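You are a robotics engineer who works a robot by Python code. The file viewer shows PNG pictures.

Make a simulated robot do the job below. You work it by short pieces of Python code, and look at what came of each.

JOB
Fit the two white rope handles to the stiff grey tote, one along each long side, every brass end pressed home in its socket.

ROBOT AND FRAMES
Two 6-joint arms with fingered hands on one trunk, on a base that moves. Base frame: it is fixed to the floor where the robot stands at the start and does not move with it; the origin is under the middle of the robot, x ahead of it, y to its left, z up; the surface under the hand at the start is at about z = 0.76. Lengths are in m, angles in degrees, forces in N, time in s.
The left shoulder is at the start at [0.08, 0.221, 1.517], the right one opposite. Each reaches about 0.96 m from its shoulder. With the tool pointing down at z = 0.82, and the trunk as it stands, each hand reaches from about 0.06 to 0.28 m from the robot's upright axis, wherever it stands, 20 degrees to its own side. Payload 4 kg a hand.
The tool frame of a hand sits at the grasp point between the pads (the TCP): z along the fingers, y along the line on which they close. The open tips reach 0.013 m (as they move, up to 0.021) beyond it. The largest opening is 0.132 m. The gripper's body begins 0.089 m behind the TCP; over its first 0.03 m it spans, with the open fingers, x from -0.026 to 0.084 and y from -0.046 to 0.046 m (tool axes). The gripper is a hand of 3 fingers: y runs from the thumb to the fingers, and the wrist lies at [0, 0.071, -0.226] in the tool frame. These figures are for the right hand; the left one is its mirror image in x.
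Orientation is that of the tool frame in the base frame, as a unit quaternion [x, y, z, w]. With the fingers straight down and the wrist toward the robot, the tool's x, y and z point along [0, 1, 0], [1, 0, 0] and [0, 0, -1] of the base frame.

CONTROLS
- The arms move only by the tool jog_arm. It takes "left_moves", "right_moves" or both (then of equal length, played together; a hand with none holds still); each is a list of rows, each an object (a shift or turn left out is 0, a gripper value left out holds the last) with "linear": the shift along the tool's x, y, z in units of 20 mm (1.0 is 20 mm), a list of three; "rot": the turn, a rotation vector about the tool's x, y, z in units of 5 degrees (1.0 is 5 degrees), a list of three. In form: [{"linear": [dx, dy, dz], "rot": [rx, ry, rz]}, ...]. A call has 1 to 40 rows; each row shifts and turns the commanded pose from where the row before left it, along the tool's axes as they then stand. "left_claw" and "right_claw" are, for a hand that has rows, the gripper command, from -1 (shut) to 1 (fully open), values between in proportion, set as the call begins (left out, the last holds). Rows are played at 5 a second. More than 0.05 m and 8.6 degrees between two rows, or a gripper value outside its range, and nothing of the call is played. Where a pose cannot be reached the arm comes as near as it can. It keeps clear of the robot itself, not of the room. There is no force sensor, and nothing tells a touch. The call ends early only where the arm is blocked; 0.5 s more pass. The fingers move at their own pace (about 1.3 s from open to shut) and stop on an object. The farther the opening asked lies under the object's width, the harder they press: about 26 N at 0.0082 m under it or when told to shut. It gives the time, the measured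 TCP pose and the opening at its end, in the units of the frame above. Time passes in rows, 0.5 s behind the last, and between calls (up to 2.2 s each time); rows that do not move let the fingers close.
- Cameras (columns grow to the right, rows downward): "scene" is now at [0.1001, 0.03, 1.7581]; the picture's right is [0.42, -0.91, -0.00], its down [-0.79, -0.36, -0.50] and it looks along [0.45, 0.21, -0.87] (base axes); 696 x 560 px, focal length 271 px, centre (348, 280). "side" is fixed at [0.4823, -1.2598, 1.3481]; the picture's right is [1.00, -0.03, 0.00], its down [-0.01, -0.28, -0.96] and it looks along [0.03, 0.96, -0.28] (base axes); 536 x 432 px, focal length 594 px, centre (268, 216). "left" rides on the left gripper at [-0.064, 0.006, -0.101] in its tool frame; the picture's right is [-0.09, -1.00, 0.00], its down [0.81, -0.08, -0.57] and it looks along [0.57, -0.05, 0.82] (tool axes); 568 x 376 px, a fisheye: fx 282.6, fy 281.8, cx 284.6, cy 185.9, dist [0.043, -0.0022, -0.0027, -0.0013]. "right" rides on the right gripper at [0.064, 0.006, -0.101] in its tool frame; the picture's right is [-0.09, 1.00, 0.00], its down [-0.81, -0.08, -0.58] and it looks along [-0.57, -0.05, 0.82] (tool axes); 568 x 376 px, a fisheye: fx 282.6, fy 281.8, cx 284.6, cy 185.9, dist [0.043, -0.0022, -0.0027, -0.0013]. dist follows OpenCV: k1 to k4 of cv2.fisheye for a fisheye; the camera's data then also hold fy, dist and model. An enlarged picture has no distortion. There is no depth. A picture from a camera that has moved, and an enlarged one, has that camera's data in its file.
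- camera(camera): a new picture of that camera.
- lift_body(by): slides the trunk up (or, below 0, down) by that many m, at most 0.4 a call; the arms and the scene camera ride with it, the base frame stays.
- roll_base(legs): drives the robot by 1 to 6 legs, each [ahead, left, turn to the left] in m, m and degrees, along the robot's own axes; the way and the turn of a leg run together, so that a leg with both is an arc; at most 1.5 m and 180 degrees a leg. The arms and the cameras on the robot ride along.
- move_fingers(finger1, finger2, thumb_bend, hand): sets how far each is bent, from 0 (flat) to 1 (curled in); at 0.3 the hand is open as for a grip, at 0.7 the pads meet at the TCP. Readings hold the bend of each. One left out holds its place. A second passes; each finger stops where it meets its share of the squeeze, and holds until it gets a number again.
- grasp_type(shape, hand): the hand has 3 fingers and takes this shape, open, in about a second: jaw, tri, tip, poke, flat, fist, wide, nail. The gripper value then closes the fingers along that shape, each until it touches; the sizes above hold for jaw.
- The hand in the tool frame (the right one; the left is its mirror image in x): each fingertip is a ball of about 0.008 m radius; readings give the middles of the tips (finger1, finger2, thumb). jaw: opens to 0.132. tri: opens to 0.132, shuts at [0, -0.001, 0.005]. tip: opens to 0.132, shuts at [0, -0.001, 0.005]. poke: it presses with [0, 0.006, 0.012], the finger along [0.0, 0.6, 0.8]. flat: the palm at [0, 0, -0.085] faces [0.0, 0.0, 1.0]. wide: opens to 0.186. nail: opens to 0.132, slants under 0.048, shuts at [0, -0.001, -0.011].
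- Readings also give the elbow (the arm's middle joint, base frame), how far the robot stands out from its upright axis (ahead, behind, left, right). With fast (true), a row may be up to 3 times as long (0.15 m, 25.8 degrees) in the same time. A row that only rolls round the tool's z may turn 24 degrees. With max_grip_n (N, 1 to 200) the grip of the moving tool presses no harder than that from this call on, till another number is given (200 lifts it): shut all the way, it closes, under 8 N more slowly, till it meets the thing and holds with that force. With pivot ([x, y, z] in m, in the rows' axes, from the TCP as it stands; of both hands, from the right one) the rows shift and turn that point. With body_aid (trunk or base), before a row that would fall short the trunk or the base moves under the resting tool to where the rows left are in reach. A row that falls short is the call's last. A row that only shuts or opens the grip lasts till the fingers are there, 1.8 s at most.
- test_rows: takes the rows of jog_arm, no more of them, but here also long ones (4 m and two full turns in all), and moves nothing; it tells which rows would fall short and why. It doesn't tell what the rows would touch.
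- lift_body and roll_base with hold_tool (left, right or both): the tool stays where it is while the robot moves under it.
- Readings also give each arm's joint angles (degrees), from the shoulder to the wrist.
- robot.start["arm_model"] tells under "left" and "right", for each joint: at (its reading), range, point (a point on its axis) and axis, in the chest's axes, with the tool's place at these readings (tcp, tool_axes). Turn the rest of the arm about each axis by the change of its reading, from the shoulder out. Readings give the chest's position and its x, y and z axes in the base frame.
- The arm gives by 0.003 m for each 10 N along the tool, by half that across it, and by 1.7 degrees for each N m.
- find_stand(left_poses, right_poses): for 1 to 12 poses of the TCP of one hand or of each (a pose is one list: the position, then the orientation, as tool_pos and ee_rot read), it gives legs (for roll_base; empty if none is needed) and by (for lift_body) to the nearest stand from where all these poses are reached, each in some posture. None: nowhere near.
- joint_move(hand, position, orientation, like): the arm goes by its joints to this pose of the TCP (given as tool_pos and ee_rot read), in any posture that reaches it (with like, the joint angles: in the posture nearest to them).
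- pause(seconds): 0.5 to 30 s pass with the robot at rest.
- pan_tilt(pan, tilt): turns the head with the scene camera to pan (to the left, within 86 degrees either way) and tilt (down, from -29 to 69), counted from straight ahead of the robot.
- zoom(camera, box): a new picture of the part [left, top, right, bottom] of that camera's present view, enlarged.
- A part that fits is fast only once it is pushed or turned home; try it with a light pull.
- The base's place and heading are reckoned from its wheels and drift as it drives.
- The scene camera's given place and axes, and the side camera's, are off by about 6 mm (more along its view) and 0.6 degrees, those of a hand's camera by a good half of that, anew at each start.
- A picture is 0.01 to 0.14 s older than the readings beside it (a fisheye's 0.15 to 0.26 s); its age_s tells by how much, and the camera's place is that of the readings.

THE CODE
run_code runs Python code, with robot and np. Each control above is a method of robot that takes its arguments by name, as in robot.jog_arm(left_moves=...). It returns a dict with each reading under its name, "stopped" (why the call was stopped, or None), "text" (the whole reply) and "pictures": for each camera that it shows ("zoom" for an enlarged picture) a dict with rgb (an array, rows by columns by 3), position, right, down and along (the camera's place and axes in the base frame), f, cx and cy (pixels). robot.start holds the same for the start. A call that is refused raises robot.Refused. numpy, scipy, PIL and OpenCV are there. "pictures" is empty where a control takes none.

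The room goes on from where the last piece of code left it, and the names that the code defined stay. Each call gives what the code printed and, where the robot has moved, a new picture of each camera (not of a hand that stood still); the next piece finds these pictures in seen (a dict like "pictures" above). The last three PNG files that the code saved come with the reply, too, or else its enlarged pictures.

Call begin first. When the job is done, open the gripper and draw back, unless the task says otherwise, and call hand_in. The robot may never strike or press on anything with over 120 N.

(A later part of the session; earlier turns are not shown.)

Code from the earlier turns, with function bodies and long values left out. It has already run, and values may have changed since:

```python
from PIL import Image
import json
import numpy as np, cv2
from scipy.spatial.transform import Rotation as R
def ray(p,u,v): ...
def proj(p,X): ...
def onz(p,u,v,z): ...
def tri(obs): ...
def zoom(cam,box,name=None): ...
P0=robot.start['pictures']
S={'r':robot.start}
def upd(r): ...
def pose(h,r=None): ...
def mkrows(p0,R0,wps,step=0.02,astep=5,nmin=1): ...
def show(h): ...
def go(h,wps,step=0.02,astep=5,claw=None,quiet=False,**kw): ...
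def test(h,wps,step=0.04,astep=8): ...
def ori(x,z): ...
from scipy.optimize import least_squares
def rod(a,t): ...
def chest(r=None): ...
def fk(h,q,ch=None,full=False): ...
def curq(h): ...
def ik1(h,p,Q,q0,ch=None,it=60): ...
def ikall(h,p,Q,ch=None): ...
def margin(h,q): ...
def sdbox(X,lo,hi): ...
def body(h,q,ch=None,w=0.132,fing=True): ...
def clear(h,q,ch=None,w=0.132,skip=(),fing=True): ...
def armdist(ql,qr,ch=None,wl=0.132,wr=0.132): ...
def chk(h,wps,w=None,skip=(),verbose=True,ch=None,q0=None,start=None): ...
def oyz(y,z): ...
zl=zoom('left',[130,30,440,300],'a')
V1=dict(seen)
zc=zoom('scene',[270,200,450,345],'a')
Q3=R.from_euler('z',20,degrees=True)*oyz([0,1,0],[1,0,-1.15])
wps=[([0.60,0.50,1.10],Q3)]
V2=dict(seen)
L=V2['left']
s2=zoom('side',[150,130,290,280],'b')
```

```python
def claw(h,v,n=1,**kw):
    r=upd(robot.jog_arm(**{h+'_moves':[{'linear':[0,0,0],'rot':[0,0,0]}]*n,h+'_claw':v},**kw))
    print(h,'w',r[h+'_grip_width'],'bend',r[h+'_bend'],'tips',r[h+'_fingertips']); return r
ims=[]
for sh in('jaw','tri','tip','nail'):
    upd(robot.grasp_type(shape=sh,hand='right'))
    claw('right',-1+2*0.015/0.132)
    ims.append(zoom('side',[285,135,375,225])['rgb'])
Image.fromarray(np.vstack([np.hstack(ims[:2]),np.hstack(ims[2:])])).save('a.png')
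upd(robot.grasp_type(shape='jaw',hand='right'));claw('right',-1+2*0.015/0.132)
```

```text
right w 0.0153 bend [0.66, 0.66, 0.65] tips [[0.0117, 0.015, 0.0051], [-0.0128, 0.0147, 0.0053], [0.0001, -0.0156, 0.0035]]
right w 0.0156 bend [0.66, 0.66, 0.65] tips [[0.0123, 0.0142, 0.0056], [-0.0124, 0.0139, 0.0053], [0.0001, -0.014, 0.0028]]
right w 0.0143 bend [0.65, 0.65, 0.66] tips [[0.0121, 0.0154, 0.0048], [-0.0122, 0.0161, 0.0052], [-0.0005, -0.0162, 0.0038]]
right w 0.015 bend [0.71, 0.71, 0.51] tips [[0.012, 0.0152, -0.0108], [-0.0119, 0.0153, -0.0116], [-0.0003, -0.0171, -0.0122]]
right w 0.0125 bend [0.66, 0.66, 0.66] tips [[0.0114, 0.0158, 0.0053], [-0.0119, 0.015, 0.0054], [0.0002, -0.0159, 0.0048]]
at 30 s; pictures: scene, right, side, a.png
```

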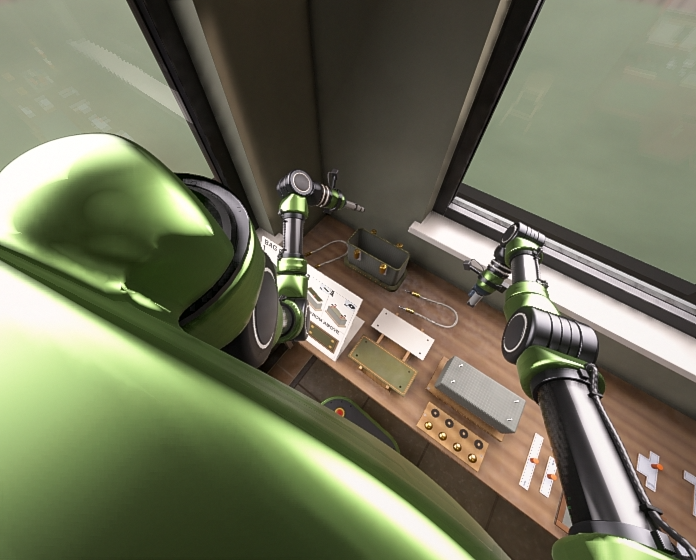

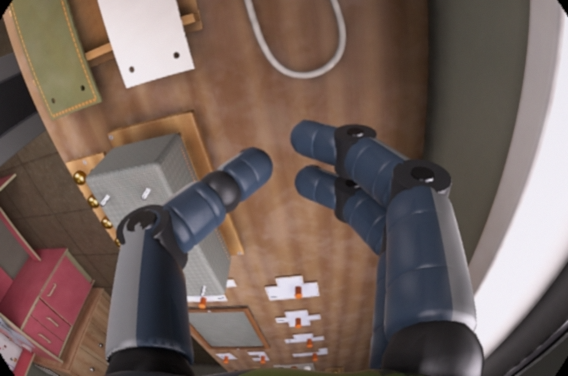

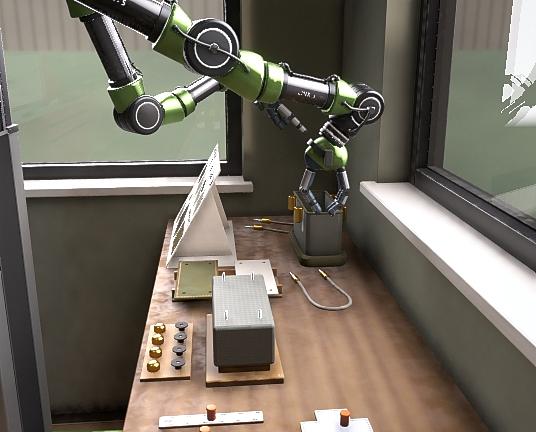

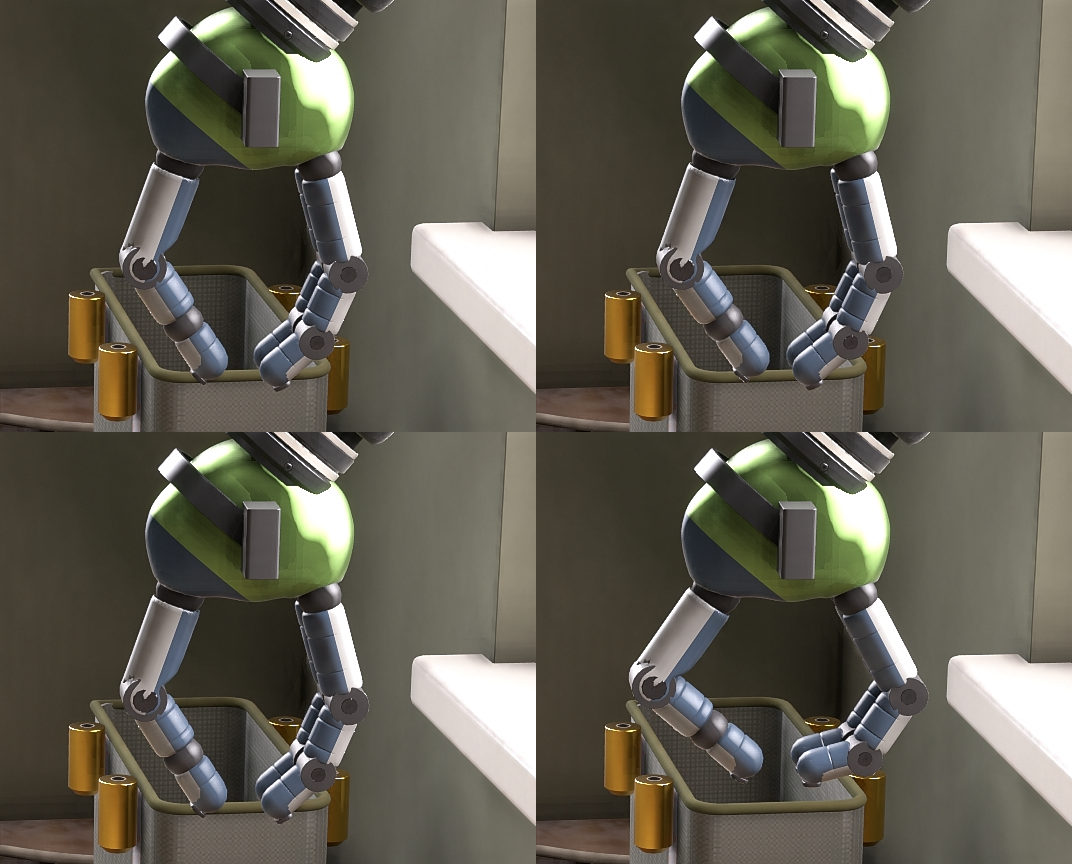

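```python
RM=R.from_euler('z',4.3,degrees=True); RMm=RM.as_matrix()
torm=lambda X: np.array(X)@RMm
frm=lambda U: RMm@np.array(U,float)
X,e=tri([(s2,269,120),(zc,358,385)]); print('sign TR',X,torm(X),e)
X,e=tri([(s2,261,40),(V2['scene'],262,236)]); print('sign TL',X,torm(X),e)
X=onz(s2,112,398,0.76); print('sign BR',X,torm(X))
print('lsill corner', torm(onz(s2,362,152,0.96)),torm(onz(V2['left'],52,233,0.96)))
print('plate',[torm(onz(zl,*uv,0.785)) for uv in[(323,482),(490,478)]])
print('box',[torm(onz(P0['side'],*uv,0.86)) for uv in[(213,276),(264,276),(215,326),(274,326)]])
OBS={'table':([0.24,-2,0.70],[0.85,0.8,0.76]),'wall_low':([0.808,-2,0],[2,2,0.96]),'pier':([0.808,0.21,0],[2,2,3]),'window':([0.90,-2,0],[2,2,3]),
 'sill':([0.785,-2,0.93],[1,0.255,0.97]),'lwall':([-2,0.672,0],[2,2,3]),'lsill':([-2,0.648,0.93],[0.52,2,0.97]),
 'sign':([0.385,0.20,0.76],[0.415,0.635,1.025]),'sign2':([0.35,0.20,0.76],[0.415,0.635,0.975]),'sign3':([0.27,0.20,0.76],[0.435,0.635,0.90]),'signfoot':([0.27,0.20,0.76],[0.452,0.635,0.80]),
 'tote':([0.628,0.19,0.76],[0.733,0.435,0.912]),'box':([0.37,-0.33,0.76],[0.50,-0.10,0.88]),'plate':([0.3,-0.07,0.76],[0.56,0.17,0.79])}
def clear(h,q,ch=None,w=0.132,skip=(),fing=True):
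    L=body(h,q,ch,w,fing); X=torm(np.array([l[1] for l in L])); rr=np.array([l[2] for l in L]); best=(9,'','')
    for n,(lo,hi) in OBS.items():
        if n in skip: continue
        d=sdbox(X,lo,hi)-rr; i=d.argmin()
        if d[i]<best[0]: best=(round(float(d[i]),3),L[i][0],n)
    return best
SK={'WL':np.array([0.7107,0.4261,0.909]),'WR':np.array([0.7208,0.3069,0.909]),'NL':np.array([0.589,0.4173,0.909]),'NR':np.array([0.600,0.297,0.909])}
def gori(h,phi,th,camtop):
    f=np.array([np.cos(np.radians(phi)),np.sin(np.radians(phi)),0]);t=np.radians(th)
    z=f*np.cos(t)-np.array([0,0,1])*np.sin(t); up=f*np.sin(t)+np.array([0,0,1])*np.cos(t)
    s=(1 if h=='right' else -1)*(1 if camtop else -1)
    return ori(s*up,z)
def chat(dx,dy,dz,yaw=0):
    c,Rc=chest(robot.start); Rz=R.from_euler('z',yaw,degrees=True).as_matrix(); return c+[dx,dy,dz],Rz@Rc
def bestik(h,p,Q,ch=None):
    out=[]
    for s in([20,40,60,50,-70,60],[20,40,60,-50,-70,-60],[-20,40,60,50,-70,60],[-20,40,60,-50,-70,-60]):
        q,e=ik1(h,np.array(p)-[0.004,0,-0.003],Q,s,ch,40)
        if e<1e-3 and not any(np.abs(q-o).max()<3 for o in out): out.append(q)
    return out
for chd in[(0,0,0),(0,0.15,0),(0,0.2,-0.05)]:
  ch=chat(*chd); print('---',chd)
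  for h,ks,cases in(('left',('WL','NL'),[(0,50,0),(30,50,0),(-30,50,0),(0,50,1)]),('right',('WR','NR'),[(45,50,0),(70,50,0),(45,30,1),(20,30,1)])):
    for c in cases:
        for k in ks:
            qs=bestik(h,SK[k]+[0,0,0.02],gori(h,*c),ch)
            print(h,k,c,[(q.round(0).tolist(),clear(h,q,ch,0.03,('tote',))) for q in qs[:1]])
```

```text
sign TR [0.3943 0.242  1.0262] [0.4114 0.2118 1.0262] [0.0072, 0.0072]
sign TL [0.3631 0.6581 1.0288] [0.4114 0.629  1.0288] [0.0092, 0.0092]
sign BR [0.2463 0.2553 0.76  ] [0.2648 0.2361 0.76  ]
lsill corner [0.5135 0.3745 0.96  ] [0.5134 0.667  0.96  ]
plate [array([0.5284, 0.1713, 0.785 ]), array([ 0.5283, -0.0072,  0.785 ])]
box [array([ 0.3906, -0.0815,  0.86  ]), array([ 0.5012, -0.0929,  0.86  ]), array([ 0.3909, -0.3206,  0.86  ]), array([ 0.4962, -0.3315,  0.86  ])]
--- (0, 0, 0)
left WL (0, 50, 0) [([16.0, 20.0, 64.0, 137.0, 45.0, 110.0], (0.048, 'fore', 'sign'))]
left NL (0, 50, 0) [([19.0, 0.0, 90.0, -37.0, -48.0, -79.0], (0.03, 'fore', 'sign'))]
left WL (30, 50, 0) [([8.0, 29.0, 51.0, -55.0, -72.0, -37.0], (0.038, 'tip', 'wall_low'))]
left NL (30, 50, 0) [([9.0, 6.0, 83.0, -53.0, -77.0, -46.0], (0.032, 'fore', 'sign'))]
left WL (-30, 50, 0) [([25.0, 23.0, 60.0, 4.0, -29.0, -132.0], (0.044, 'tip', 'pier'))]
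left NL (-30, 50, 0) [([31.0, 3.0, 86.0, 12.0, -37.0, -142.0], (0.03, 'wrist', 'sign'))]
left WL (0, 50, 1) [([30.0, 32.0, 45.0, 56.0, -76.0, 31.0], (0.045, 'tip', 'wall_low'))]
left NL (0, 50, 1) [([36.0, 11.0, 77.0, 54.0, -88.0, 36.0], (0.031, 'wrist', 'sign'))]
right WR (45, 50, 0) []
right NR (45, 50, 0) [([-52.0, 46.0, 19.0, -63.0, -52.0, -32.0], (0.02, 'wrist', 'sign'))]
right WR (70, 50, 0) []
right NR (70, 50, 0) [([-45.0, 36.0, 38.0, -46.0, -32.0, -69.0], (0.051, 'wrist', 'sign'))]
right WR (45, 30, 1) []
right NR (45, 30, 1) [([-38.0, 38.0, 24.0, 85.0, -47.0, 2.0], (0.085, 'palm', 'sign'))]
right WR (20, 30, 1) []
right NR (20, 30, 1) [([-47.0, 31.0, 36.0, 89.0, -16.0, 15.0], (0.028, 'wrist', 'sign'))]
--- (0, 0.15, 0)
left WL (0, 50, 0) [([-2.0, 17.0, 69.0, 130.0, 59.0, 124.0], (0.043, 'fore', 'sign'))]
left NL (0, 50, 0) [([-4.0, -3.0, 93.0, -49.0, -64.0, -59.0], (0.029, 'wrist', 'sign'))]
left WL (30, 50, 0) [([-8.0, 29.0, 50.0, -54.0, -84.0, -28.0], (0.038, 'tip', 'wall_low'))]
left NL (30, 50, 0) [([-12.0, 7.0, 82.0, -54.0, -93.0, -34.0], (0.032, 'fore', 'sign'))]
left WL (-30, 50, 0) [([8.0, 15.0, 72.0, -21.0, -35.0, -102.0], (0.04, 'fore', 'sign'))]
left NL (-30, 50, 0) [([9.0, -5.0, 95.0, -17.0, -38.0, -106.0], (0.029, 'fore', 'sign'))]
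left WL (0, 50, 1) [([15.0, 20.0, 65.0, 53.0, -68.0, 47.0], (0.045, 'tip', 'wall_low'))]
left NL (0, 50, 1) [([18.0, -0.0, 90.0, 52.0, -74.0, 49.0], (0.03, 'fore', 'sign'))]
right WR (45, 50, 0) [([-34.0, 42.0, 28.0, -58.0, -39.0, -49.0], (0.018, 'tip', 'sill'))]
right NR (45, 50, 0) [([-41.0, 17.0, 69.0, -48.0, -55.0, -61.0], (0.023, 'wrist', 'sign'))]
right WR (70, 50, 0) [([-27.0, 42.0, 27.0, -27.0, -17.0, -95.0], (0.008, 'fing', 'sill'))]
right NR (70, 50, 0) [([-32.0, 15.0, 71.0, -21.0, -35.0, -101.0], (0.054, 'wrist', 'sign'))]
right WR (45, 30, 1) []
right NR (45, 30, 1) [([-23.0, 17.0, 59.0, 72.0, -63.0, 15.0], (0.085, 'palm', 'sign'))]
right WR (20, 30, 1) [([-27.0, 36.0, 28.0, 89.0, -34.0, 5.0], (0.019, 'tip', 'sill'))]
right NR (20, 30, 1) [([-33.0, 10.0, 68.0, 66.0, -31.0, 35.0], (0.026, 'wrist', 'sign'))]
--- (0, 0.2, -0.05)
left WL (0, 50, 0) [([-8.0, 17.0, 78.0, -49.0, -69.0, -59.0], (0.017, 'fore', 'sign'))]
left NL (0, 50, 0) [([-12.0, -2.0, 101.0, -49.0, -75.0, -60.0], (0.019, 'fore', 'sign'))]
left WL (30, 50, 0) [([-13.0, 28.0, 60.0, -54.0, -94.0, -32.0], (0.038, 'tip', 'wall_low'))]
left NL (30, 50, 0) [([-18.0, 9.0, 88.0, -55.0, -103.0, -37.0], (0.016, 'fore', 'sign'))]
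left WL (-30, 50, 0) [([2.0, 13.0, 82.0, -23.0, -46.0, -98.0], (0.013, 'fore', 'sign'))]
left NL (-30, 50, 0) [([1.0, -6.0, 104.0, -23.0, -49.0, -99.0], (0.021, 'fore', 'sign'))]
left WL (0, 50, 1) [([9.0, 17.0, 77.0, 49.0, -70.0, 59.0], (0.016, 'fore', 'sign'))]
left NL (0, 50, 1) [([10.0, -2.0, 101.0, 49.0, -74.0, 61.0], (0.017, 'fore', 'sign'))]
right WR (45, 50, 0) [([-30.0, 29.0, 58.0, -41.0, -48.0, -73.0], (0.018, 'tip', 'sill'))]
right NR (45, 50, 0) [([-36.0, 11.0, 86.0, -41.0, -59.0, -74.0], (0.025, 'wrist', 'sign'))]
right WR (70, 50, 0) [([-22.0, 31.0, 55.0, -7.0, -33.0, -118.0], (0.008, 'fing', 'sill'))]
right NR (70, 50, 0) [([-27.0, 11.0, 86.0, -11.0, -43.0, -113.0], (0.057, 'wrist', 'sign'))]
right WR (45, 30, 1) [([-14.0, 36.0, 35.0, 72.0, -70.0, 9.0], (0.013, 'tip', 'sill'))]
right NR (45, 30, 1) [([-17.0, 11.0, 75.0, 68.0, -72.0, 24.0], (0.085, 'palm', 'sign'))]
right WR (20, 30, 1) [([-22.0, 24.0, 57.0, 67.0, -42.0, 32.0], (0.019, 'tip', 'sill'))]
right NR (20, 30, 1) [([-27.0, 4.0, 84.0, 57.0, -41.0, 45.0], (0.023, 'wrist', 'sign'))]
at 30 s; pictures: none, as the robot has not moved
```

```python
wps=[([0.58,0.24,1.14],oyz([0,1,0],[1,0,-1.0]))]
ok,q=chk('left',wps)
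if ok: go('left',wps)
r=upd(robot.pan_tilt(pan=45,tilt=69))
```

```text
[0.58 0.24 1.14] q [ 15.   1. 123.  50. -90.  74.] margin 22.9 err 0.0 jump 2 (0.125, 'fore', 'sign') (0.106, 'tip', 'cam')
left t 33.3 pos [0.5804 0.2399 1.1409] x [-0.708 -0.007 -0.706] z [ 0.706  0.005 -0.708] w 0.1321 q [14.7, 0.9, 0.0, 123.1, 49.2, -89.8, 74.6]
at 34 s; pictures: scene, left, side
```

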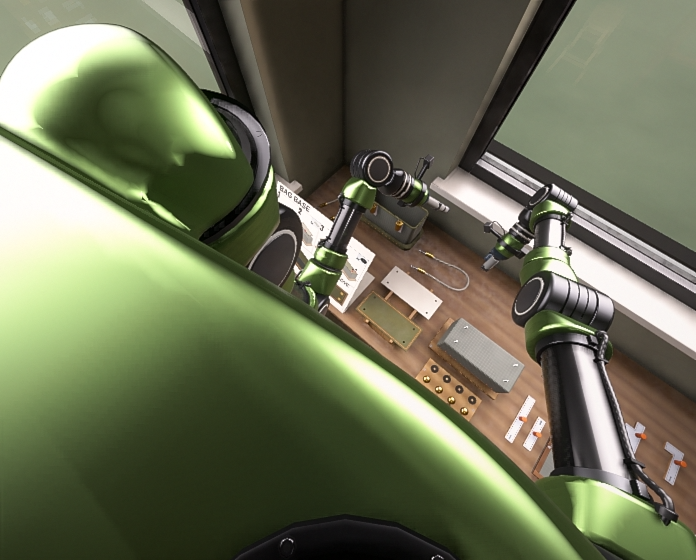

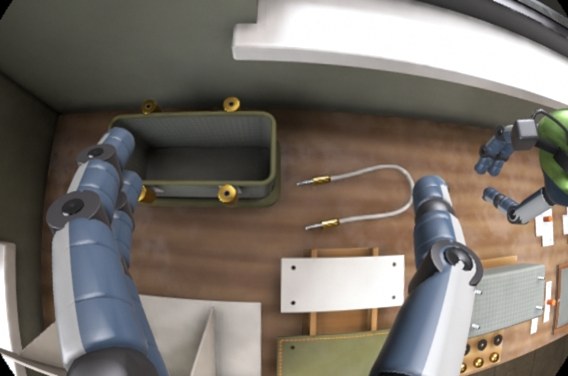

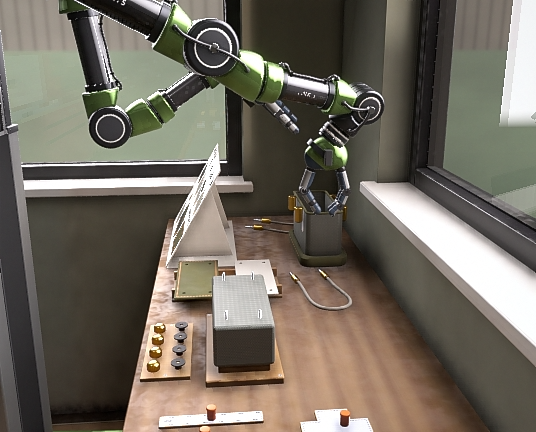

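```python
r=upd(robot.roll_base(legs=[[-0.012,0.16,0]])); print(r['text'])
r=upd(robot.pan_tilt(pan=15,tilt=58))
```

```text
time: 36.5
left_tool_pos: [0.5699, 0.4016, 1.1408]
left_ee_rot: [-0.005, 0.924, -0.001, 0.383]
left_grip_width: 0.1321
left_shape: jaw
left_bend: [0.3, 0.3, 0.3]
left_fingertips: [[-0.012, 0.0742, 0.0048], [0.0116, 0.074, 0.0046], [0.0, -0.0753, 0.0038]]
left_joint angles: [14.8, 0.9, 0.0, 123.1, 49.3, -89.9, 74.5]
left_elbow: [0.1127, 0.3932, 1.1427]
right_tool_pos: [0.6264, 0.1421, 0.9959]
right_ee_rot: [0.707, 0.707, -0.003, 0.0]
right_grip_width: 0.0141
right_shape: jaw
right_bend: [0.65, 0.65, 0.66]
right_fingertips: [[0.0114, 0.0158, 0.0053], [-0.0119, 0.015, 0.0054], [0.0002, -0.016, 0.0041]]
right_joint angles: [-17.8, 55.4, 0.0, 22.1, 12.5, -115.6, 19.3]
right_elbow: [0.3843, 0.0402, 1.3338]
trunk travel left (down, up): [-0.769, 0.071]
robot x, y, heading: [-0.0088, 0.161, 0.3]
stands out: [0.771, 0.29, 0.375, 0.307]
chest position: [-0.0067, 0.1646, 1.5164]
chest axes: [[1.0, -0.0001, -0.0028], [0.0, 1.0, -0.0024], [0.0028, 0.0024, 1.0]]
head pan, tilt: [45.0, 68.8]
at 38 s; pictures: scene, right, left, side
```

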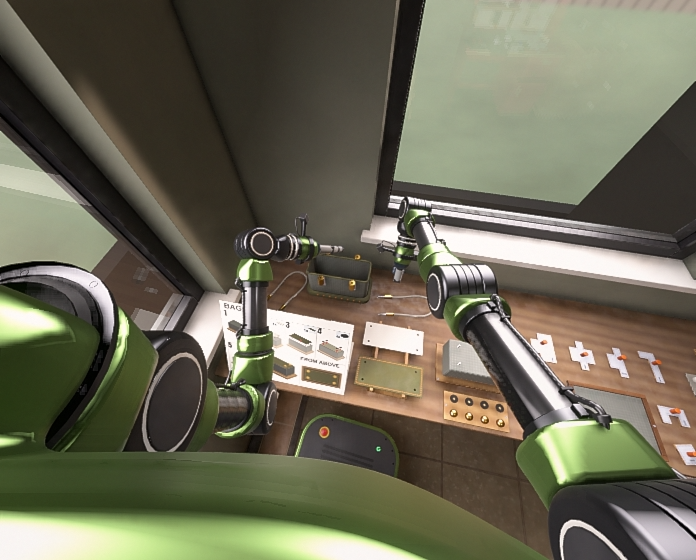

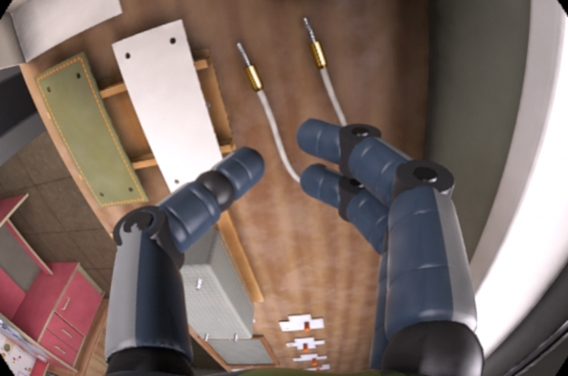

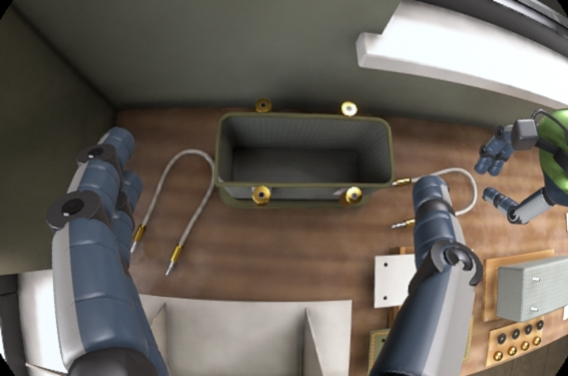

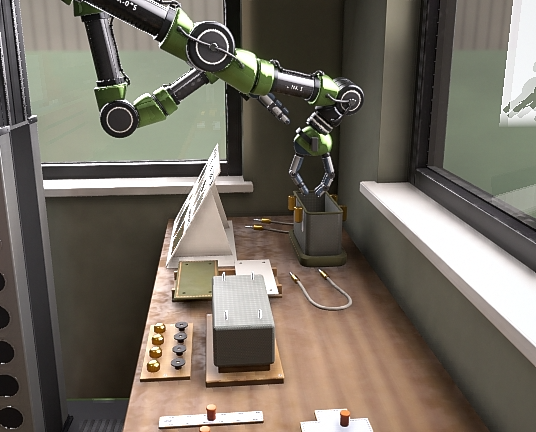

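```python
from scipy import ndimage as ndi
CAL={c:np.zeros(6) for c in('left','right','side','scene')}
def fix(p,cam,Q=None):
    """camera data with the mount correction applied"""
    p=dict(p); c=CAL[cam]
    if Q is None: Q=pose(cam)[1] if cam in('left','right') else R.identity()
    dR=R.from_rotvec(Q.apply(c[:3]))
    for k in('right','down','along'): p[k]=dR.apply(np.array(p[k],float))
    p['position']=np.array(p['position'])+Q.apply(c[3:]); return p
def cam(c): return robot.camera(camera=c)['pictures'][c]
def zat(c,X,size,full=None):
    full=full or cam(c); u,v=proj(fix(full,c),X); H,W=full['rgb'].shape[:2]
    if not(0<=u<W and 0<=v<H): return None
    s=size/2; u=min(max(u,s),W-s); v=min(max(v,s),H-s)
    return zoom(c,[round(u-s),round(v-s),round(u+s),round(v+s)])
def findhole(z,c,X,rad=0.0036,tol=0.012):
    zf=fix(z,c); uv=proj(zf,X); d=np.linalg.norm(X-zf['position']); rp=rad*z['f']/d
    g=ndi.gaussian_filter(z['rgb'].astype(float).max(2),1.0); best=None
    for thr in(50,70,90,110):
        lab,n=ndi.label(g<thr)
        for i,sl in enumerate(ndi.find_objects(lab)):
            m=lab[sl]==i+1; a=m.sum()
            cosv=abs((zf['position']-X)[2])/d; ea=np.pi*rp*rp*cosv
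            if not(0.6*ea<a<1.4*ea): continue
            yy,xx=np.nonzero(m); cxy=np.array([xx.mean()+sl[1].start+0.5,yy.mean()+sl[0].start+0.5])
            ev=np.sqrt(np.linalg.eigvalsh(np.cov(xx,yy)))*2; fill=a/(np.pi*ev[0]*ev[1])
            if fill<0.96 or ev[1]>1.3*rp or np.linalg.norm(cxy-uv)*d/z['f']>tol: continue
            sc=abs(a/ea-1)
            if best is None or sc<best[0]: best=(sc,cxy)
    return None if best is None else best[1]
OB=[]
def mark(z,uv,col=(255,0,0),s=8):
    im=z['rgb'].copy() if isinstance(z,dict) else z
    if uv is not None: cv2.drawMarker(im,(int(uv[0]),int(uv[1])),col,cv2.MARKER_CROSS,s*2,1)
    return im
def sheet(ims,name,w=284,cols=4):
    ims=[cv2.resize(i,(w,int(w*i.shape[0]/i.shape[1])),interpolation=cv2.INTER_AREA) for i in ims]; H=max(i.shape[0] for i in ims)
    rows=(len(ims)+cols-1)//cols; out=np.zeros((rows*H,min(cols,len(ims))*w,3),np.uint8)
    for k,i in enumerate(ims): out[(k//cols)*H:(k//cols)*H+i.shape[0],(k%cols)*w:(k%cols+1)*w]=i
    Image.fromarray(out).save(name+'.png')
def observe(c,keys=None,size=48):
    full=cam(c); ims=[]; Q=pose(c)[1] if c in('left','right') else R.identity()
    for k in keys or SK:
        z=zat(c,SK[k],size,full)
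        if z is None: continue
        uv=findhole(z,c,SK[k]); ims.append(mark(z,uv))
        if uv is not None: OB.append((c,k,Q,*ray(z,*uv)))
    return ims
ims=observe('left'); sheet(ims,'a'); print(len(OB))
```

```text
3
at 38 s; pictures: a.png
```

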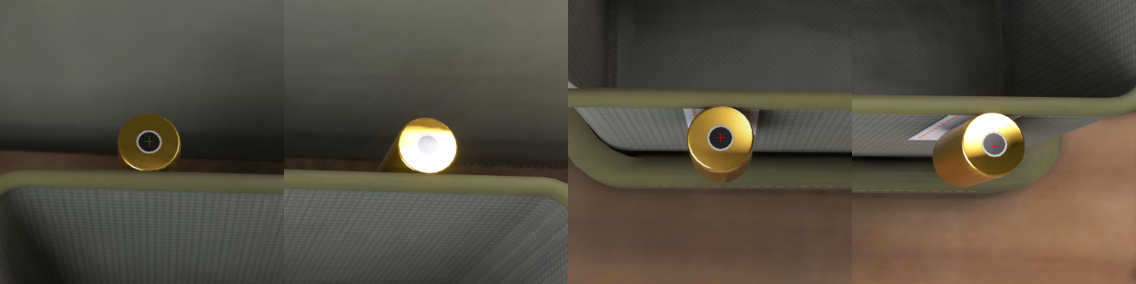

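```python
def rect(z,X,half=0.016,res=0.0001):
    n=int(half/res); g=(np.arange(-n,n+1))*res; gx,gy=np.meshgrid(g,g)
    P=np.stack([X[0]+gx,X[1]+gy,np.full_like(gx,X[2])],-1)-z['position']
    w=P@z['along']; u=z['cx']+z['f']*(P@z['right'])/w-0.5; v=z['cy']+z['f']*(P@z['down'])/w-0.5
    return cv2.remap(z['rgb'],u.astype(np.float32),v.astype(np.float32),cv2.INTER_LINEAR),g
def findhole(z,c,X,half=0.016,ret=False):
    zf=fix(z,c); im,g=rect(zf,X,half); b=im[...,2].astype(np.float32)
    yy,xx=np.mgrid[-55:56,-55:56]; rr=np.hypot(xx,yy); T=ndi.gaussian_filter(((rr>35.5)&(rr<44)).astype(np.float32),2.0)
    res=cv2.matchTemplate(b,T,cv2.TM_CCOEFF_NORMED); _,mx,_,loc=cv2.minMaxLoc(res)
    Xh=np.array([X[0]+g[loc[0]+55],X[1]+g[loc[1]+55],X[2]])
    if ret: return Xh,mx
    return proj(zf,Xh) if mx>0.55 else None
OB=[]; ims=observe('left'); print(len(OB))
def jwps(h,q1,q0=None,dq=6):
    q0=curq(h) if q0 is None else q0; n=int(np.abs(q1-q0).max()/dq)+1; out=[]
    for t in np.linspace(0,1,n+1)[1:]:
        p,Rt=fk(h,q0+(q1-q0)*t); out.append((p+[0.004,0,-0.003],R.from_matrix(Rt)))
    return out
def jchk(h,q1,q0=None,skip=(),w=None,qo=None):
    q0=curq(h) if q0 is None else q0; w=w or S['r'][h+'_grip_width']; o='right' if h=='left' else 'left'; qo=curq(o) if qo is None else qo; wo=S['r'][o+'_grip_width']
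    qs=[q0+(q1-q0)*t for t in np.linspace(0,1,25)[1:]]
    return min(clear(h,q,None,w,skip) for q in qs),min((armdist(q,qo,None,w,wo) if h=='left' else armdist(qo,q,None,wo,w)) for q in qs),round(min(abs(q[4]) for q in qs))
def solve(h,p,Q,q0=None):
    q,e=ik1(h,np.array(p)-[0.004,0,-0.003],Q,curq(h) if q0 is None else q0)
    if e>1e-3:
        c=[x for x in bestik(h,p,Q) if x[4]<0]
        if not c: return None
        q=min(c,key=lambda x:np.abs(x-(curq(h) if q0 is None else q0)).max())
    return q
views=[([0.66,0.37,1.02],gori('left',0,40,1)),([0.66,0.40,1.02],gori('left',-35,50,1)),([0.62,0.36,1.03],ori([0,1,0],[1,0,-0.6])),([0.62,0.40,1.01],gori('left',-15,55,0)),([0.70,0.425,0.99],gori('left',0,50,0))]
q0=curq('left')
for p,Q in views:
    q=solve('left',p,Q,q0); print(q.round(0),jchk('left',q,q0)); q0=q
```

```text
2
[  8.   6.  94.  52. -66.  56.] ((0.071, 'fore', 'sign'), (0.073, 'tip', 'cam'), 66)
[  17.   25.   73.   55. -106.   34.] ((0.055, 'tip', 'pier'), (0.086, 'fing', 'cam'), 68)
[ -3.   2. 105.  -1. -88.   3.] ((0.027, 'tip', 'tote'), (0.073, 'cam', 'cam'), 88)
[ -2.   4. 101. -35. -67. -87.] ((0.047, 'tip', 'tote'), (0.064, 'tip', 'cam'), 67)
[ -3.  16.  80. -47. -67. -64.] ((0.058, 'tip', 'tote'), (0.087, 'wrist', 'cam'), 67)
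at 38 s; pictures: 051_zoom.png, 052_zoom.png, 053_zoom.png
```

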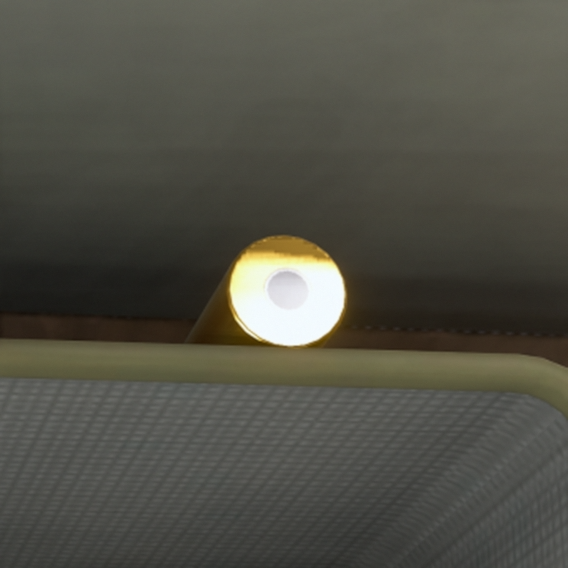

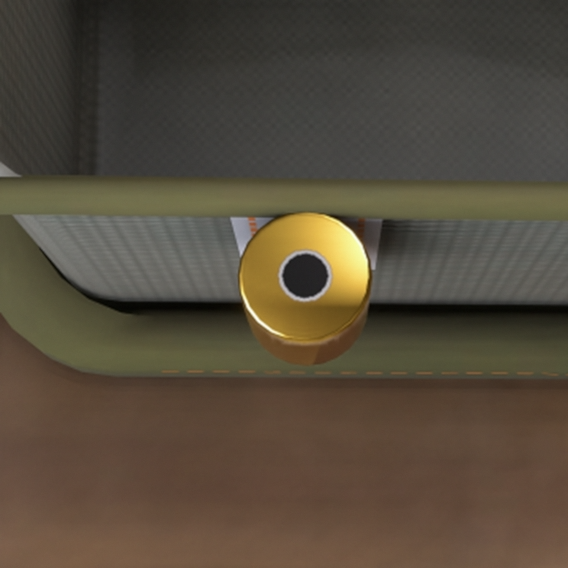

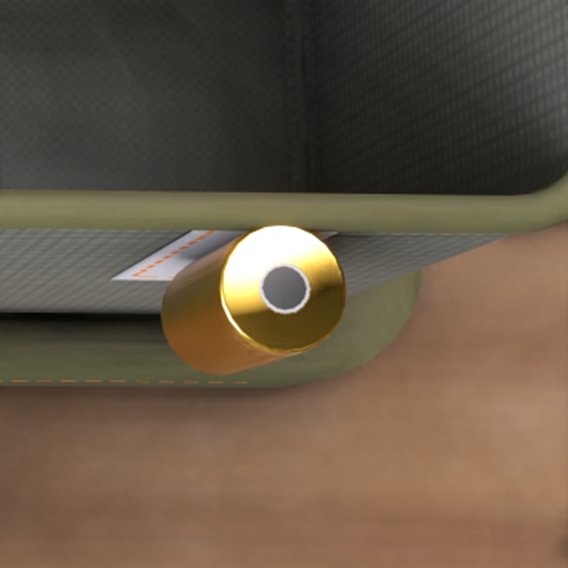

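```python
def jgo(h,q1,step=0.025,astep=6.5,**kw): return go(h,jwps(h,q1),step,astep,**kw)
def cw(w): return float(np.clip(-1+2*w/0.132,-1,1))
p,Q=pose('right'); wps=[(p+[0,-0.12,0],Q)]; ok,_=chk('right',wps)
qn=curq('right')+[12,0,0,0,0,12]; print(jchk('right',qn)); jgo('right',qn)
claw('left',cw(0.05))
ims=[]
for p,Q in views:
    q=solve('left',p,Q); jgo('left',q); n=len(OB); ims+=observe('left'); print(len(OB)-n)
sheet(ims,'a',w=200,cols=5)
```

```text
[0.6249 0.0205 0.9963] q [  -7.   45.   44.    6. -115.    9.] margin 0.0 err 0.0906 jump 6 (0.082, 'tip', 'sill') (0.119, 'tip', 'cam')
((0.103, 'wrist', 'pier'), (0.11, 'tip', 'cam'), 116)
right t 39.9 pos [ 0.6497 -0.0007  0.9956] x [ 0.356  0.925 -0.133] z [-0.038 -0.128 -0.991] w 0.0142 q [-5.5, 55.3, 0.0, 22.1, 12.3, -115.4, 30.6]
left w 0.0502 bend [0.55, 0.55, 0.55] tips [[-0.0121, 0.0328, 0.0049], [0.0123, 0.0328, 0.0049], [-0.0005, -0.0343, 0.0038]]
left t 45.4 pos [0.659  0.3705 1.0198] x [-0.644 -0.002 -0.765] z [ 0.765  0.001 -0.644] w 0.0502 q [8.2, 5.7, 0.0, 94.0, 51.7, -66.3, 55.6]
1
left t 47.4 pos [0.6605 0.3983 1.0209] x [-0.627  0.437 -0.645] z [ 0.527 -0.371 -0.765] w 0.0503 q [17.4, 24.4, 0.0, 72.7, 54.8, -105.9, 34.4]
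2
left t 52.0 pos [0.6197 0.3623 1.0291] x [0.004 1.    0.002] z [ 0.856 -0.002 -0.518] w 0.0503 q [-2.9, 2.3, 0.0, 104.7, -1.1, -88.0, 2.6]
1
left t 58.6 pos [0.6199 0.399  1.0093] x [ 0.79  -0.21   0.576] z [ 0.559 -0.139 -0.817] w 0.0503 q [-2.6, 4.0, 0.0, 100.7, -36.0, -66.9, -86.0]
0
left t 59.9 pos [0.7033 0.4237 0.9913] x [ 0.767 -0.002  0.641] z [ 0.641 -0.011 -0.767] w 0.0503 q [-2.9, 16.2, 0.0, 80.1, -46.0, -66.6, -64.8]
0
at 60 s; pictures: scene, right, left, side, a.png
```

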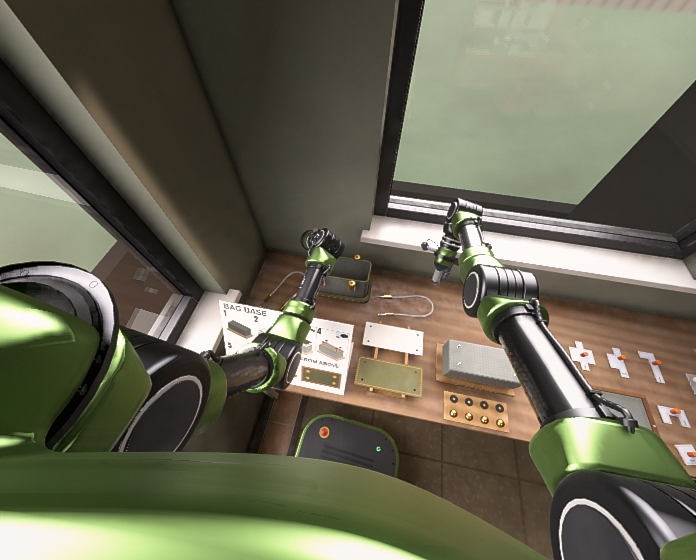

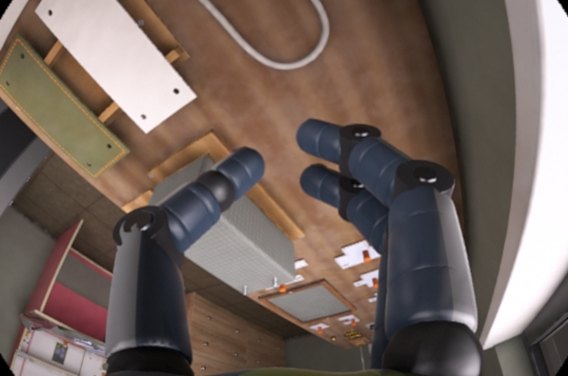

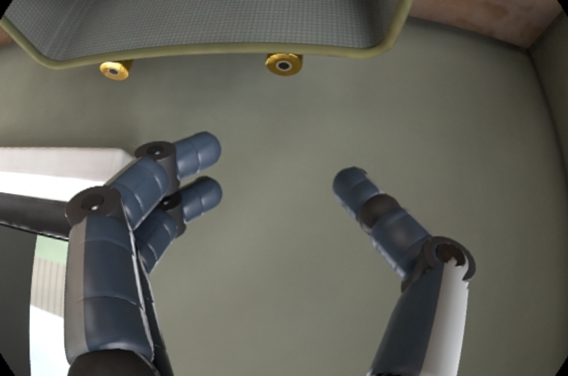

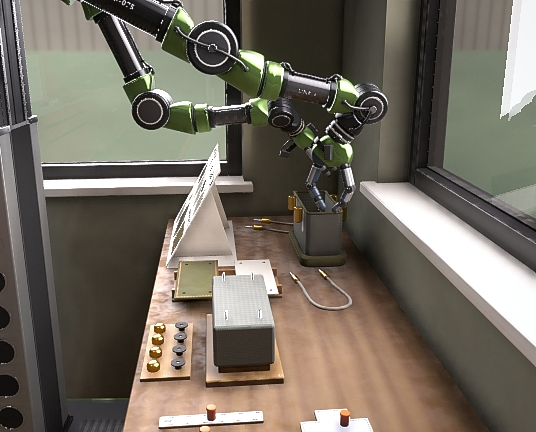

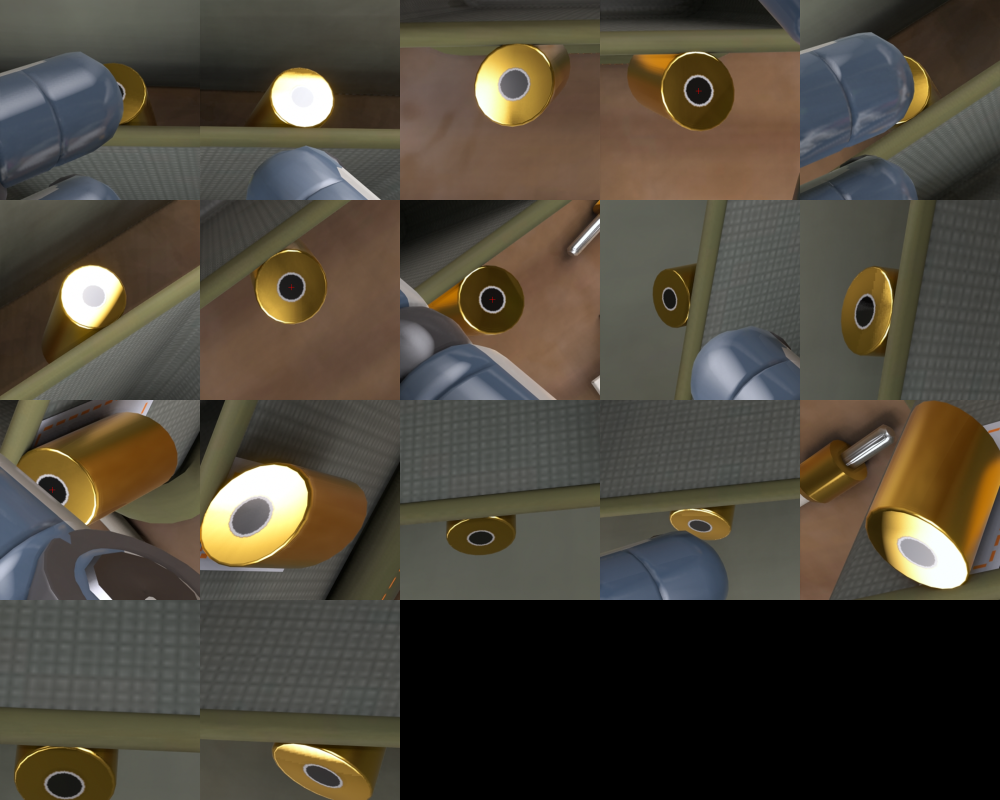

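```python
import os,glob
fs=sorted(glob.glob('*_zoom.png')); print(fs[-24:]); print(Image.open(fs[-1]).info)
```

```text
[]
Traceback (most recent call last):
  File "code19", line 3, in <module>
    fs=sorted(glob.glob('*_zoom.png')); print(fs[-24:]); print(Image.open(fs[-1]).info)
                                                                          ~~^^^^
IndexError: list index out of range
at 60 s; pictures: none, as the robot has not moved
```

```python
print(os.getcwd(), sorted(os.listdir('.'))[-40:])
```

```text
/workdir/runs/start0 ['.link', '.mark', '.new', '.shown', 'a.png', 'b.png', 'c.png', 'now.json', 'pics', 'printed.txt']
at 60 s; pictures: none, as the robot has not moved
```

```python
fs=sorted(glob.glob('pics/*_zoom.png')); print(fs[-24:]); print(Image.open(fs[-1]).info)
```

```text
['pics/046_zoom.png', 'pics/047_zoom.png', 'pics/048_zoom.png', 'pics/050_zoom.png', 'pics/051_zoom.png', 'pics/052_zoom.png', 'pics/053_zoom.png', 'pics/058_zoom.png', 'pics/059_zoom.png', 'pics/060_zoom.png', 'pics/061_zoom.png', 'pics/064_zoom.png', 'pics/065_zoom.png', 'pics/066_zoom.png', 'pics/067_zoom.png', 'pics/070_zoom.png', 'pics/071_zoom.png', 'pics/072_zoom.png', 'pics/073_zoom.png', 'pics/076_zoom.png', 'pics/077_zoom.png', 'pics/078_zoom.png', 'pics/081_zoom.png', 'pics/082_zoom.png']
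{}
at 60 s; pictures: none, as the robot has not moved
```

```python
im=Image.open(fs[-1]); im.load(); print(im.info, getattr(im,'text',None)); print(sorted(os.listdir('pics'))[-12:])
```

```text
{} {}
['081_zoom.json', '081_zoom.png', '082_zoom.json', '082_zoom.png', '083_left.json', '083_left.png', '083_right.json', '083_right.png', '083_scene.json', '083_scene.png', '083_side.json', '083_side.png']
at 60 s; pictures: none, as the robot has not moved
```

```python
def load(n):
    d=json.load(open('pics/%03d_zoom.json'%n)); d={k:(np.array(v) if isinstance(v,list) else v) for k,v in d.items()}
    d['rgb']=np.array(Image.open('pics/%03d_zoom.png'%n).convert('RGB')); return d
print({k:v for k,v in load(82).items() if k!='rgb'})
def ring(zf,X,half=0.03):
    im,g=rect(zf,X,half); b=im.astype(np.float32)
    b=b[...,2]-np.maximum(0,b[...,0]-b[...,2])*0.0
    yy,xx=np.mgrid[-44:45,-44:45]; rr=np.hypot(xx,yy); T=ndi.gaussian_filter((rr>35.5).astype(np.float32),2.0); M=(rr<42).astype(np.float32)
    res=cv2.matchTemplate(b,T,cv2.TM_CCOEFF_NORMED,mask=M); res[~np.isfinite(res)]=0
    amp=cv2.matchTemplate(b,(T-(T*M).sum()/M.sum())*M,cv2.TM_CCORR)/((((T-(T*M).sum()/M.sum())*M)**2).sum())
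    res[amp<15]=0; res[res>1.01]=0
    _,mx,_,loc=cv2.minMaxLoc(res)
    return np.array([X[0]+g[loc[0]+44],X[1]+g[loc[1]+44],X[2]]),mx
items=[(n,k,oyz([0,1,0],[1,0,-1.0])) for n,k in zip([50,51,52,53],SK)]
for (p,Q),ns in zip(views,[[58,59,60,61],[64,65,66,67],[70,71,72,73],[76,77,78],[81,82]]): items+=[(n,k,Q) for n,k in zip(ns,SK)]
ims=[];OB=[]
for n,k,Q in items:
    z=load(n); X,mx=ring(z,SK[k]); uv=proj(z,X); print(n,k,X,round(mx,2)); ims.append(mark(z,uv,s=20))
    if mx>0.75: OB.append(('left',k,Q,*ray(z,*uv)))
sheet(ims,'a',w=180,cols=6)
```

```text
{'position': array([0.5895, 0.4201, 1.0282]), 'right': array([-0.0643,  0.9956, -0.0678]), 'down': array([0.2591, 0.0823, 0.9623]), 'along': array([ 0.9637,  0.0443, -0.2633]), 'f': 1795.7, 'cx': 1642.8, 'cy': 1366.1, 'age_s': 0.223}
50 WL [0.7125 0.424  0.909 ] 0.98
51 WR [0.7128 0.3172 0.909 ] 0.51
52 NL [0.5906 0.4148 0.909 ] 0.97
53 NR [0.5995 0.2954 0.909 ] 0.94
58 WL [0.7214 0.4206 0.909 ] 0.52
59 WR [0.714  0.3199 0.909 ] 0.45
60 NL [0.5925 0.4144 0.909 ] 0.92
61 NR [0.6012 0.2961 0.909 ] 0.97
64 WL [0.7326 0.4184 0.909 ] 0.41
65 WR [0.7236 0.3064 0.909 ] 0.91
66 NL [0.5925 0.4178 0.909 ] 0.94
67 NR [0.6008 0.2977 0.909 ] 0.95
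70 WL [0.7254 0.4333 0.909 ] 0.88
71 WR [0.7328 0.3091 0.909 ] 0.87
72 NL [0.598  0.4228 0.909 ] 0.76
73 NR [0.6068 0.2996 0.909 ] 0.87
76 WL [0.7297 0.421  0.909 ] 0.88
77 WR [0.7356 0.299  0.909 ] 0.94
78 NL [0.5634 0.3917 0.909 ] 0.0
81 WL [0.7348 0.421  0.909 ] 0.76
82 WR [0.7451 0.2949 0.909 ] 0.79
at 60 s; pictures: a.png
```

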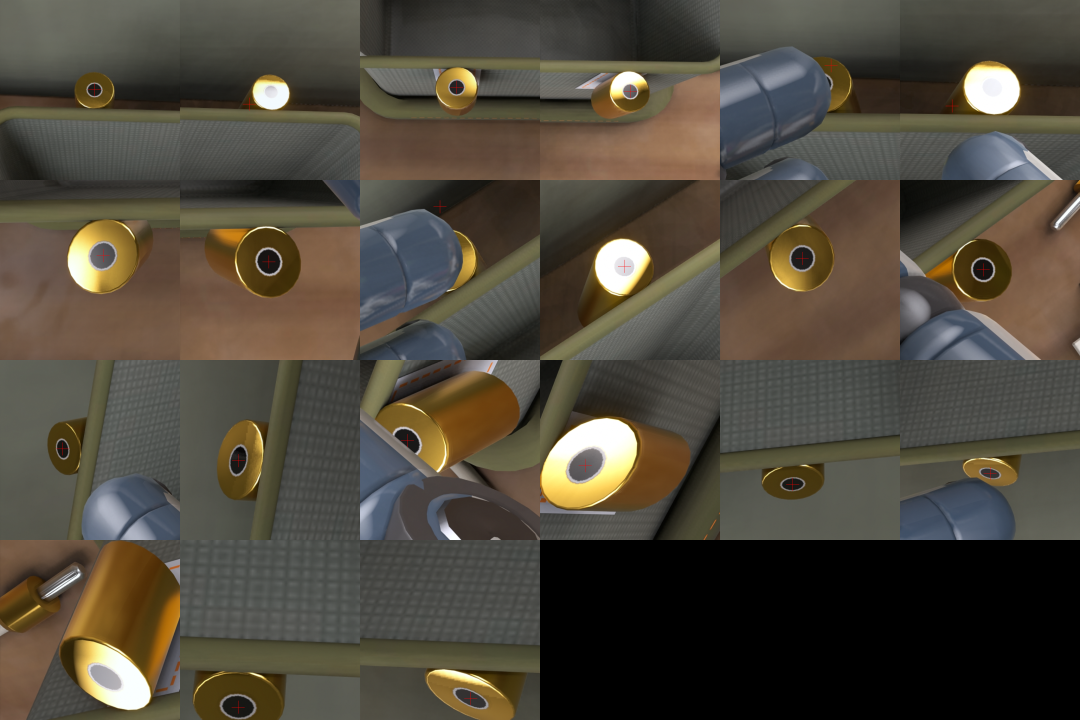

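```python
z=load(78); OB.append(('left','NL',views[3][1],*ray(z,106/180*568,137/180*568)))
def bundle(cams=('left',),verbose=True,fixS=False):
    ks=list(SK)
    def unpack(x): return {k:x[3*i:3*i+3] for i,k in enumerate(ks)},{c:x[3*len(ks)+6*i:3*len(ks)+6*i+6] for i,c in enumerate(cams)}
    use=[o for o in OB if o[0] in cams]
    def f(x,raw=False):
        P,C=unpack(x); r=[]
        for c,k,Q,o,d in use:
            dd=R.from_rotvec(Q.apply(C[c][:3])).apply(d); oo=o+Q.apply(C[c][3:]); r.append(np.cross(P[k]-oo,dd))
        if raw: return r
        r=[np.concatenate(r)/0.0007]
        for c in cams:
            s=1 if c in('left','right') else 2
            r+= [C[c][:3]/(0.006*s),C[c][3:]/(0.004*s)]
        zs=np.array([P[k][2] for k in ks if k in('WL','WR','NL','NR')]); r.append((zs-zs.mean())/0.0004)
        if fixS: r+=[(P[k]-SK[k])/0.0001 for k in ks]
        return np.concatenate(r)
    x0=np.r_[np.concatenate([SK[k] for k in ks]),np.concatenate([CAL[c] for c in cams])]
    s=least_squares(f,x0,loss='soft_l1',x_scale=0.001); P,C=unpack(s.x)
    if verbose:
        print([(o[0][0]+o[1],round(np.linalg.norm(r)*1000,1)) for o,r in zip(use,f(s.x,True))])
        for k in P: print(k,P[k])
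        for c in C: print(c,np.degrees(C[c][:3]),C[c][3:]*1000)
    return P,C
P,C=bundle()
print([np.linalg.norm(P[a]-P[b]) for a,b in(('WL','WR'),('NL','NR'),('WL','NL'),('WR','NR'))])
```

```text
[('lWL', np.float64(1.0)), ('lNL', np.float64(0.7)), ('lNR', np.float64(0.7)), ('lNL', np.float64(0.3)), ('lNR', np.float64(0.7)), ('lWR', np.float64(1.1)), ('lNL', np.float64(0.9)), ('lNR', np.float64(0.3)), ('lWL', np.float64(1.0)), ('lWR', np.float64(0.7)), ('lNL', np.float64(0.3)), ('lNR', np.float64(0.5)), ('lWL', np.float64(1.2)), ('lWR', np.float64(3.1)), ('lWL', np.float64(1.6)), ('lWR', np.float64(2.2)), ('lNL', np.float64(89.3))]
WL [0.7177 0.4238 0.9124]
WR [0.7265 0.3028 0.9121]
NL [0.5937 0.4139 0.9125]
NR [0.6022 0.2934 0.9122]
left [-0.3161  0.2416  0.4208] [-8.024  -3.5231 -2.6687]
[np.float64(0.12132889753016345), np.float64(0.12088316867063303), np.float64(0.12443901916172553), np.float64(0.12461961002484344)]
at 60 s; pictures: none, as the robot has not moved
```

```python
o=OB.pop(); OB.append((o[0],'NR',*o[2:]))
P,C=bundle()
print([np.linalg.norm(P[a]-P[b]) for a,b in(('WL','WR'),('NL','NR'),('WL','NL'),('WR','NR'))])
def tipsview(h,z,name=None,cal=True):
    p,Q=pose(h); zf=fix(z,h) if cal else z; im=z['rgb'].copy()
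    for t in S['r'][h+'_fingertips']:
        X=p+Q.apply(t); uv=proj(zf,X); d=X-zf['position']; a=np.cross(d,[0,0,1.]);a/=np.linalg.norm(a);b=np.cross(d,a);b/=np.linalg.norm(b)
        pts=np.array([proj(zf,X+0.008*(a*np.cos(s)+b*np.sin(s))) for s in np.linspace(0,6.283,40)])
        cv2.polylines(im,[np.round(pts).astype(np.int32)],True,(255,0,0),1)
    return im
z=zoom('left',[175,80,385,290]); a=tipsview('left',z,cal=False); CAL['left']=C['left'].copy(); b=tipsview('left',z)
Image.fromarray(np.hstack([a,b])).save('a.png')
```

```text
[('lWL', np.float64(0.9)), ('lNL', np.float64(0.4)), ('lNR', np.float64(0.4)), ('lNL', np.float64(0.4)), ('lNR', np.float64(0.1)), ('lWR', np.float64(0.3)), ('lNL', np.float64(1.0)), ('lNR', np.float64(0.3)), ('lWL', np.float64(1.5)), ('lWR', np.float64(0.3)), ('lNL', np.float64(0.2)), ('lNR', np.float64(0.6)), ('lWL', np.float64(0.4)), ('lWR', np.float64(2.5)), ('lWL', np.float64(2.6)), ('lWR', np.float64(2.3)), ('lNR', np.float64(2.4))]
WL [0.7177 0.4239 0.9123]
WR [0.7264 0.3022 0.912 ]
NL [0.5927 0.4154 0.9121]
NR [0.601  0.2938 0.9119]
left [-0.1282 -0.0056  0.3934] [-7.2014 -2.0333 -5.1527]
[np.float64(0.12194616121513786), np.float64(0.12188627631677684), np.float64(0.1252430329428695), np.float64(0.1256809648081017)]
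at 60 s; pictures: a.png
```

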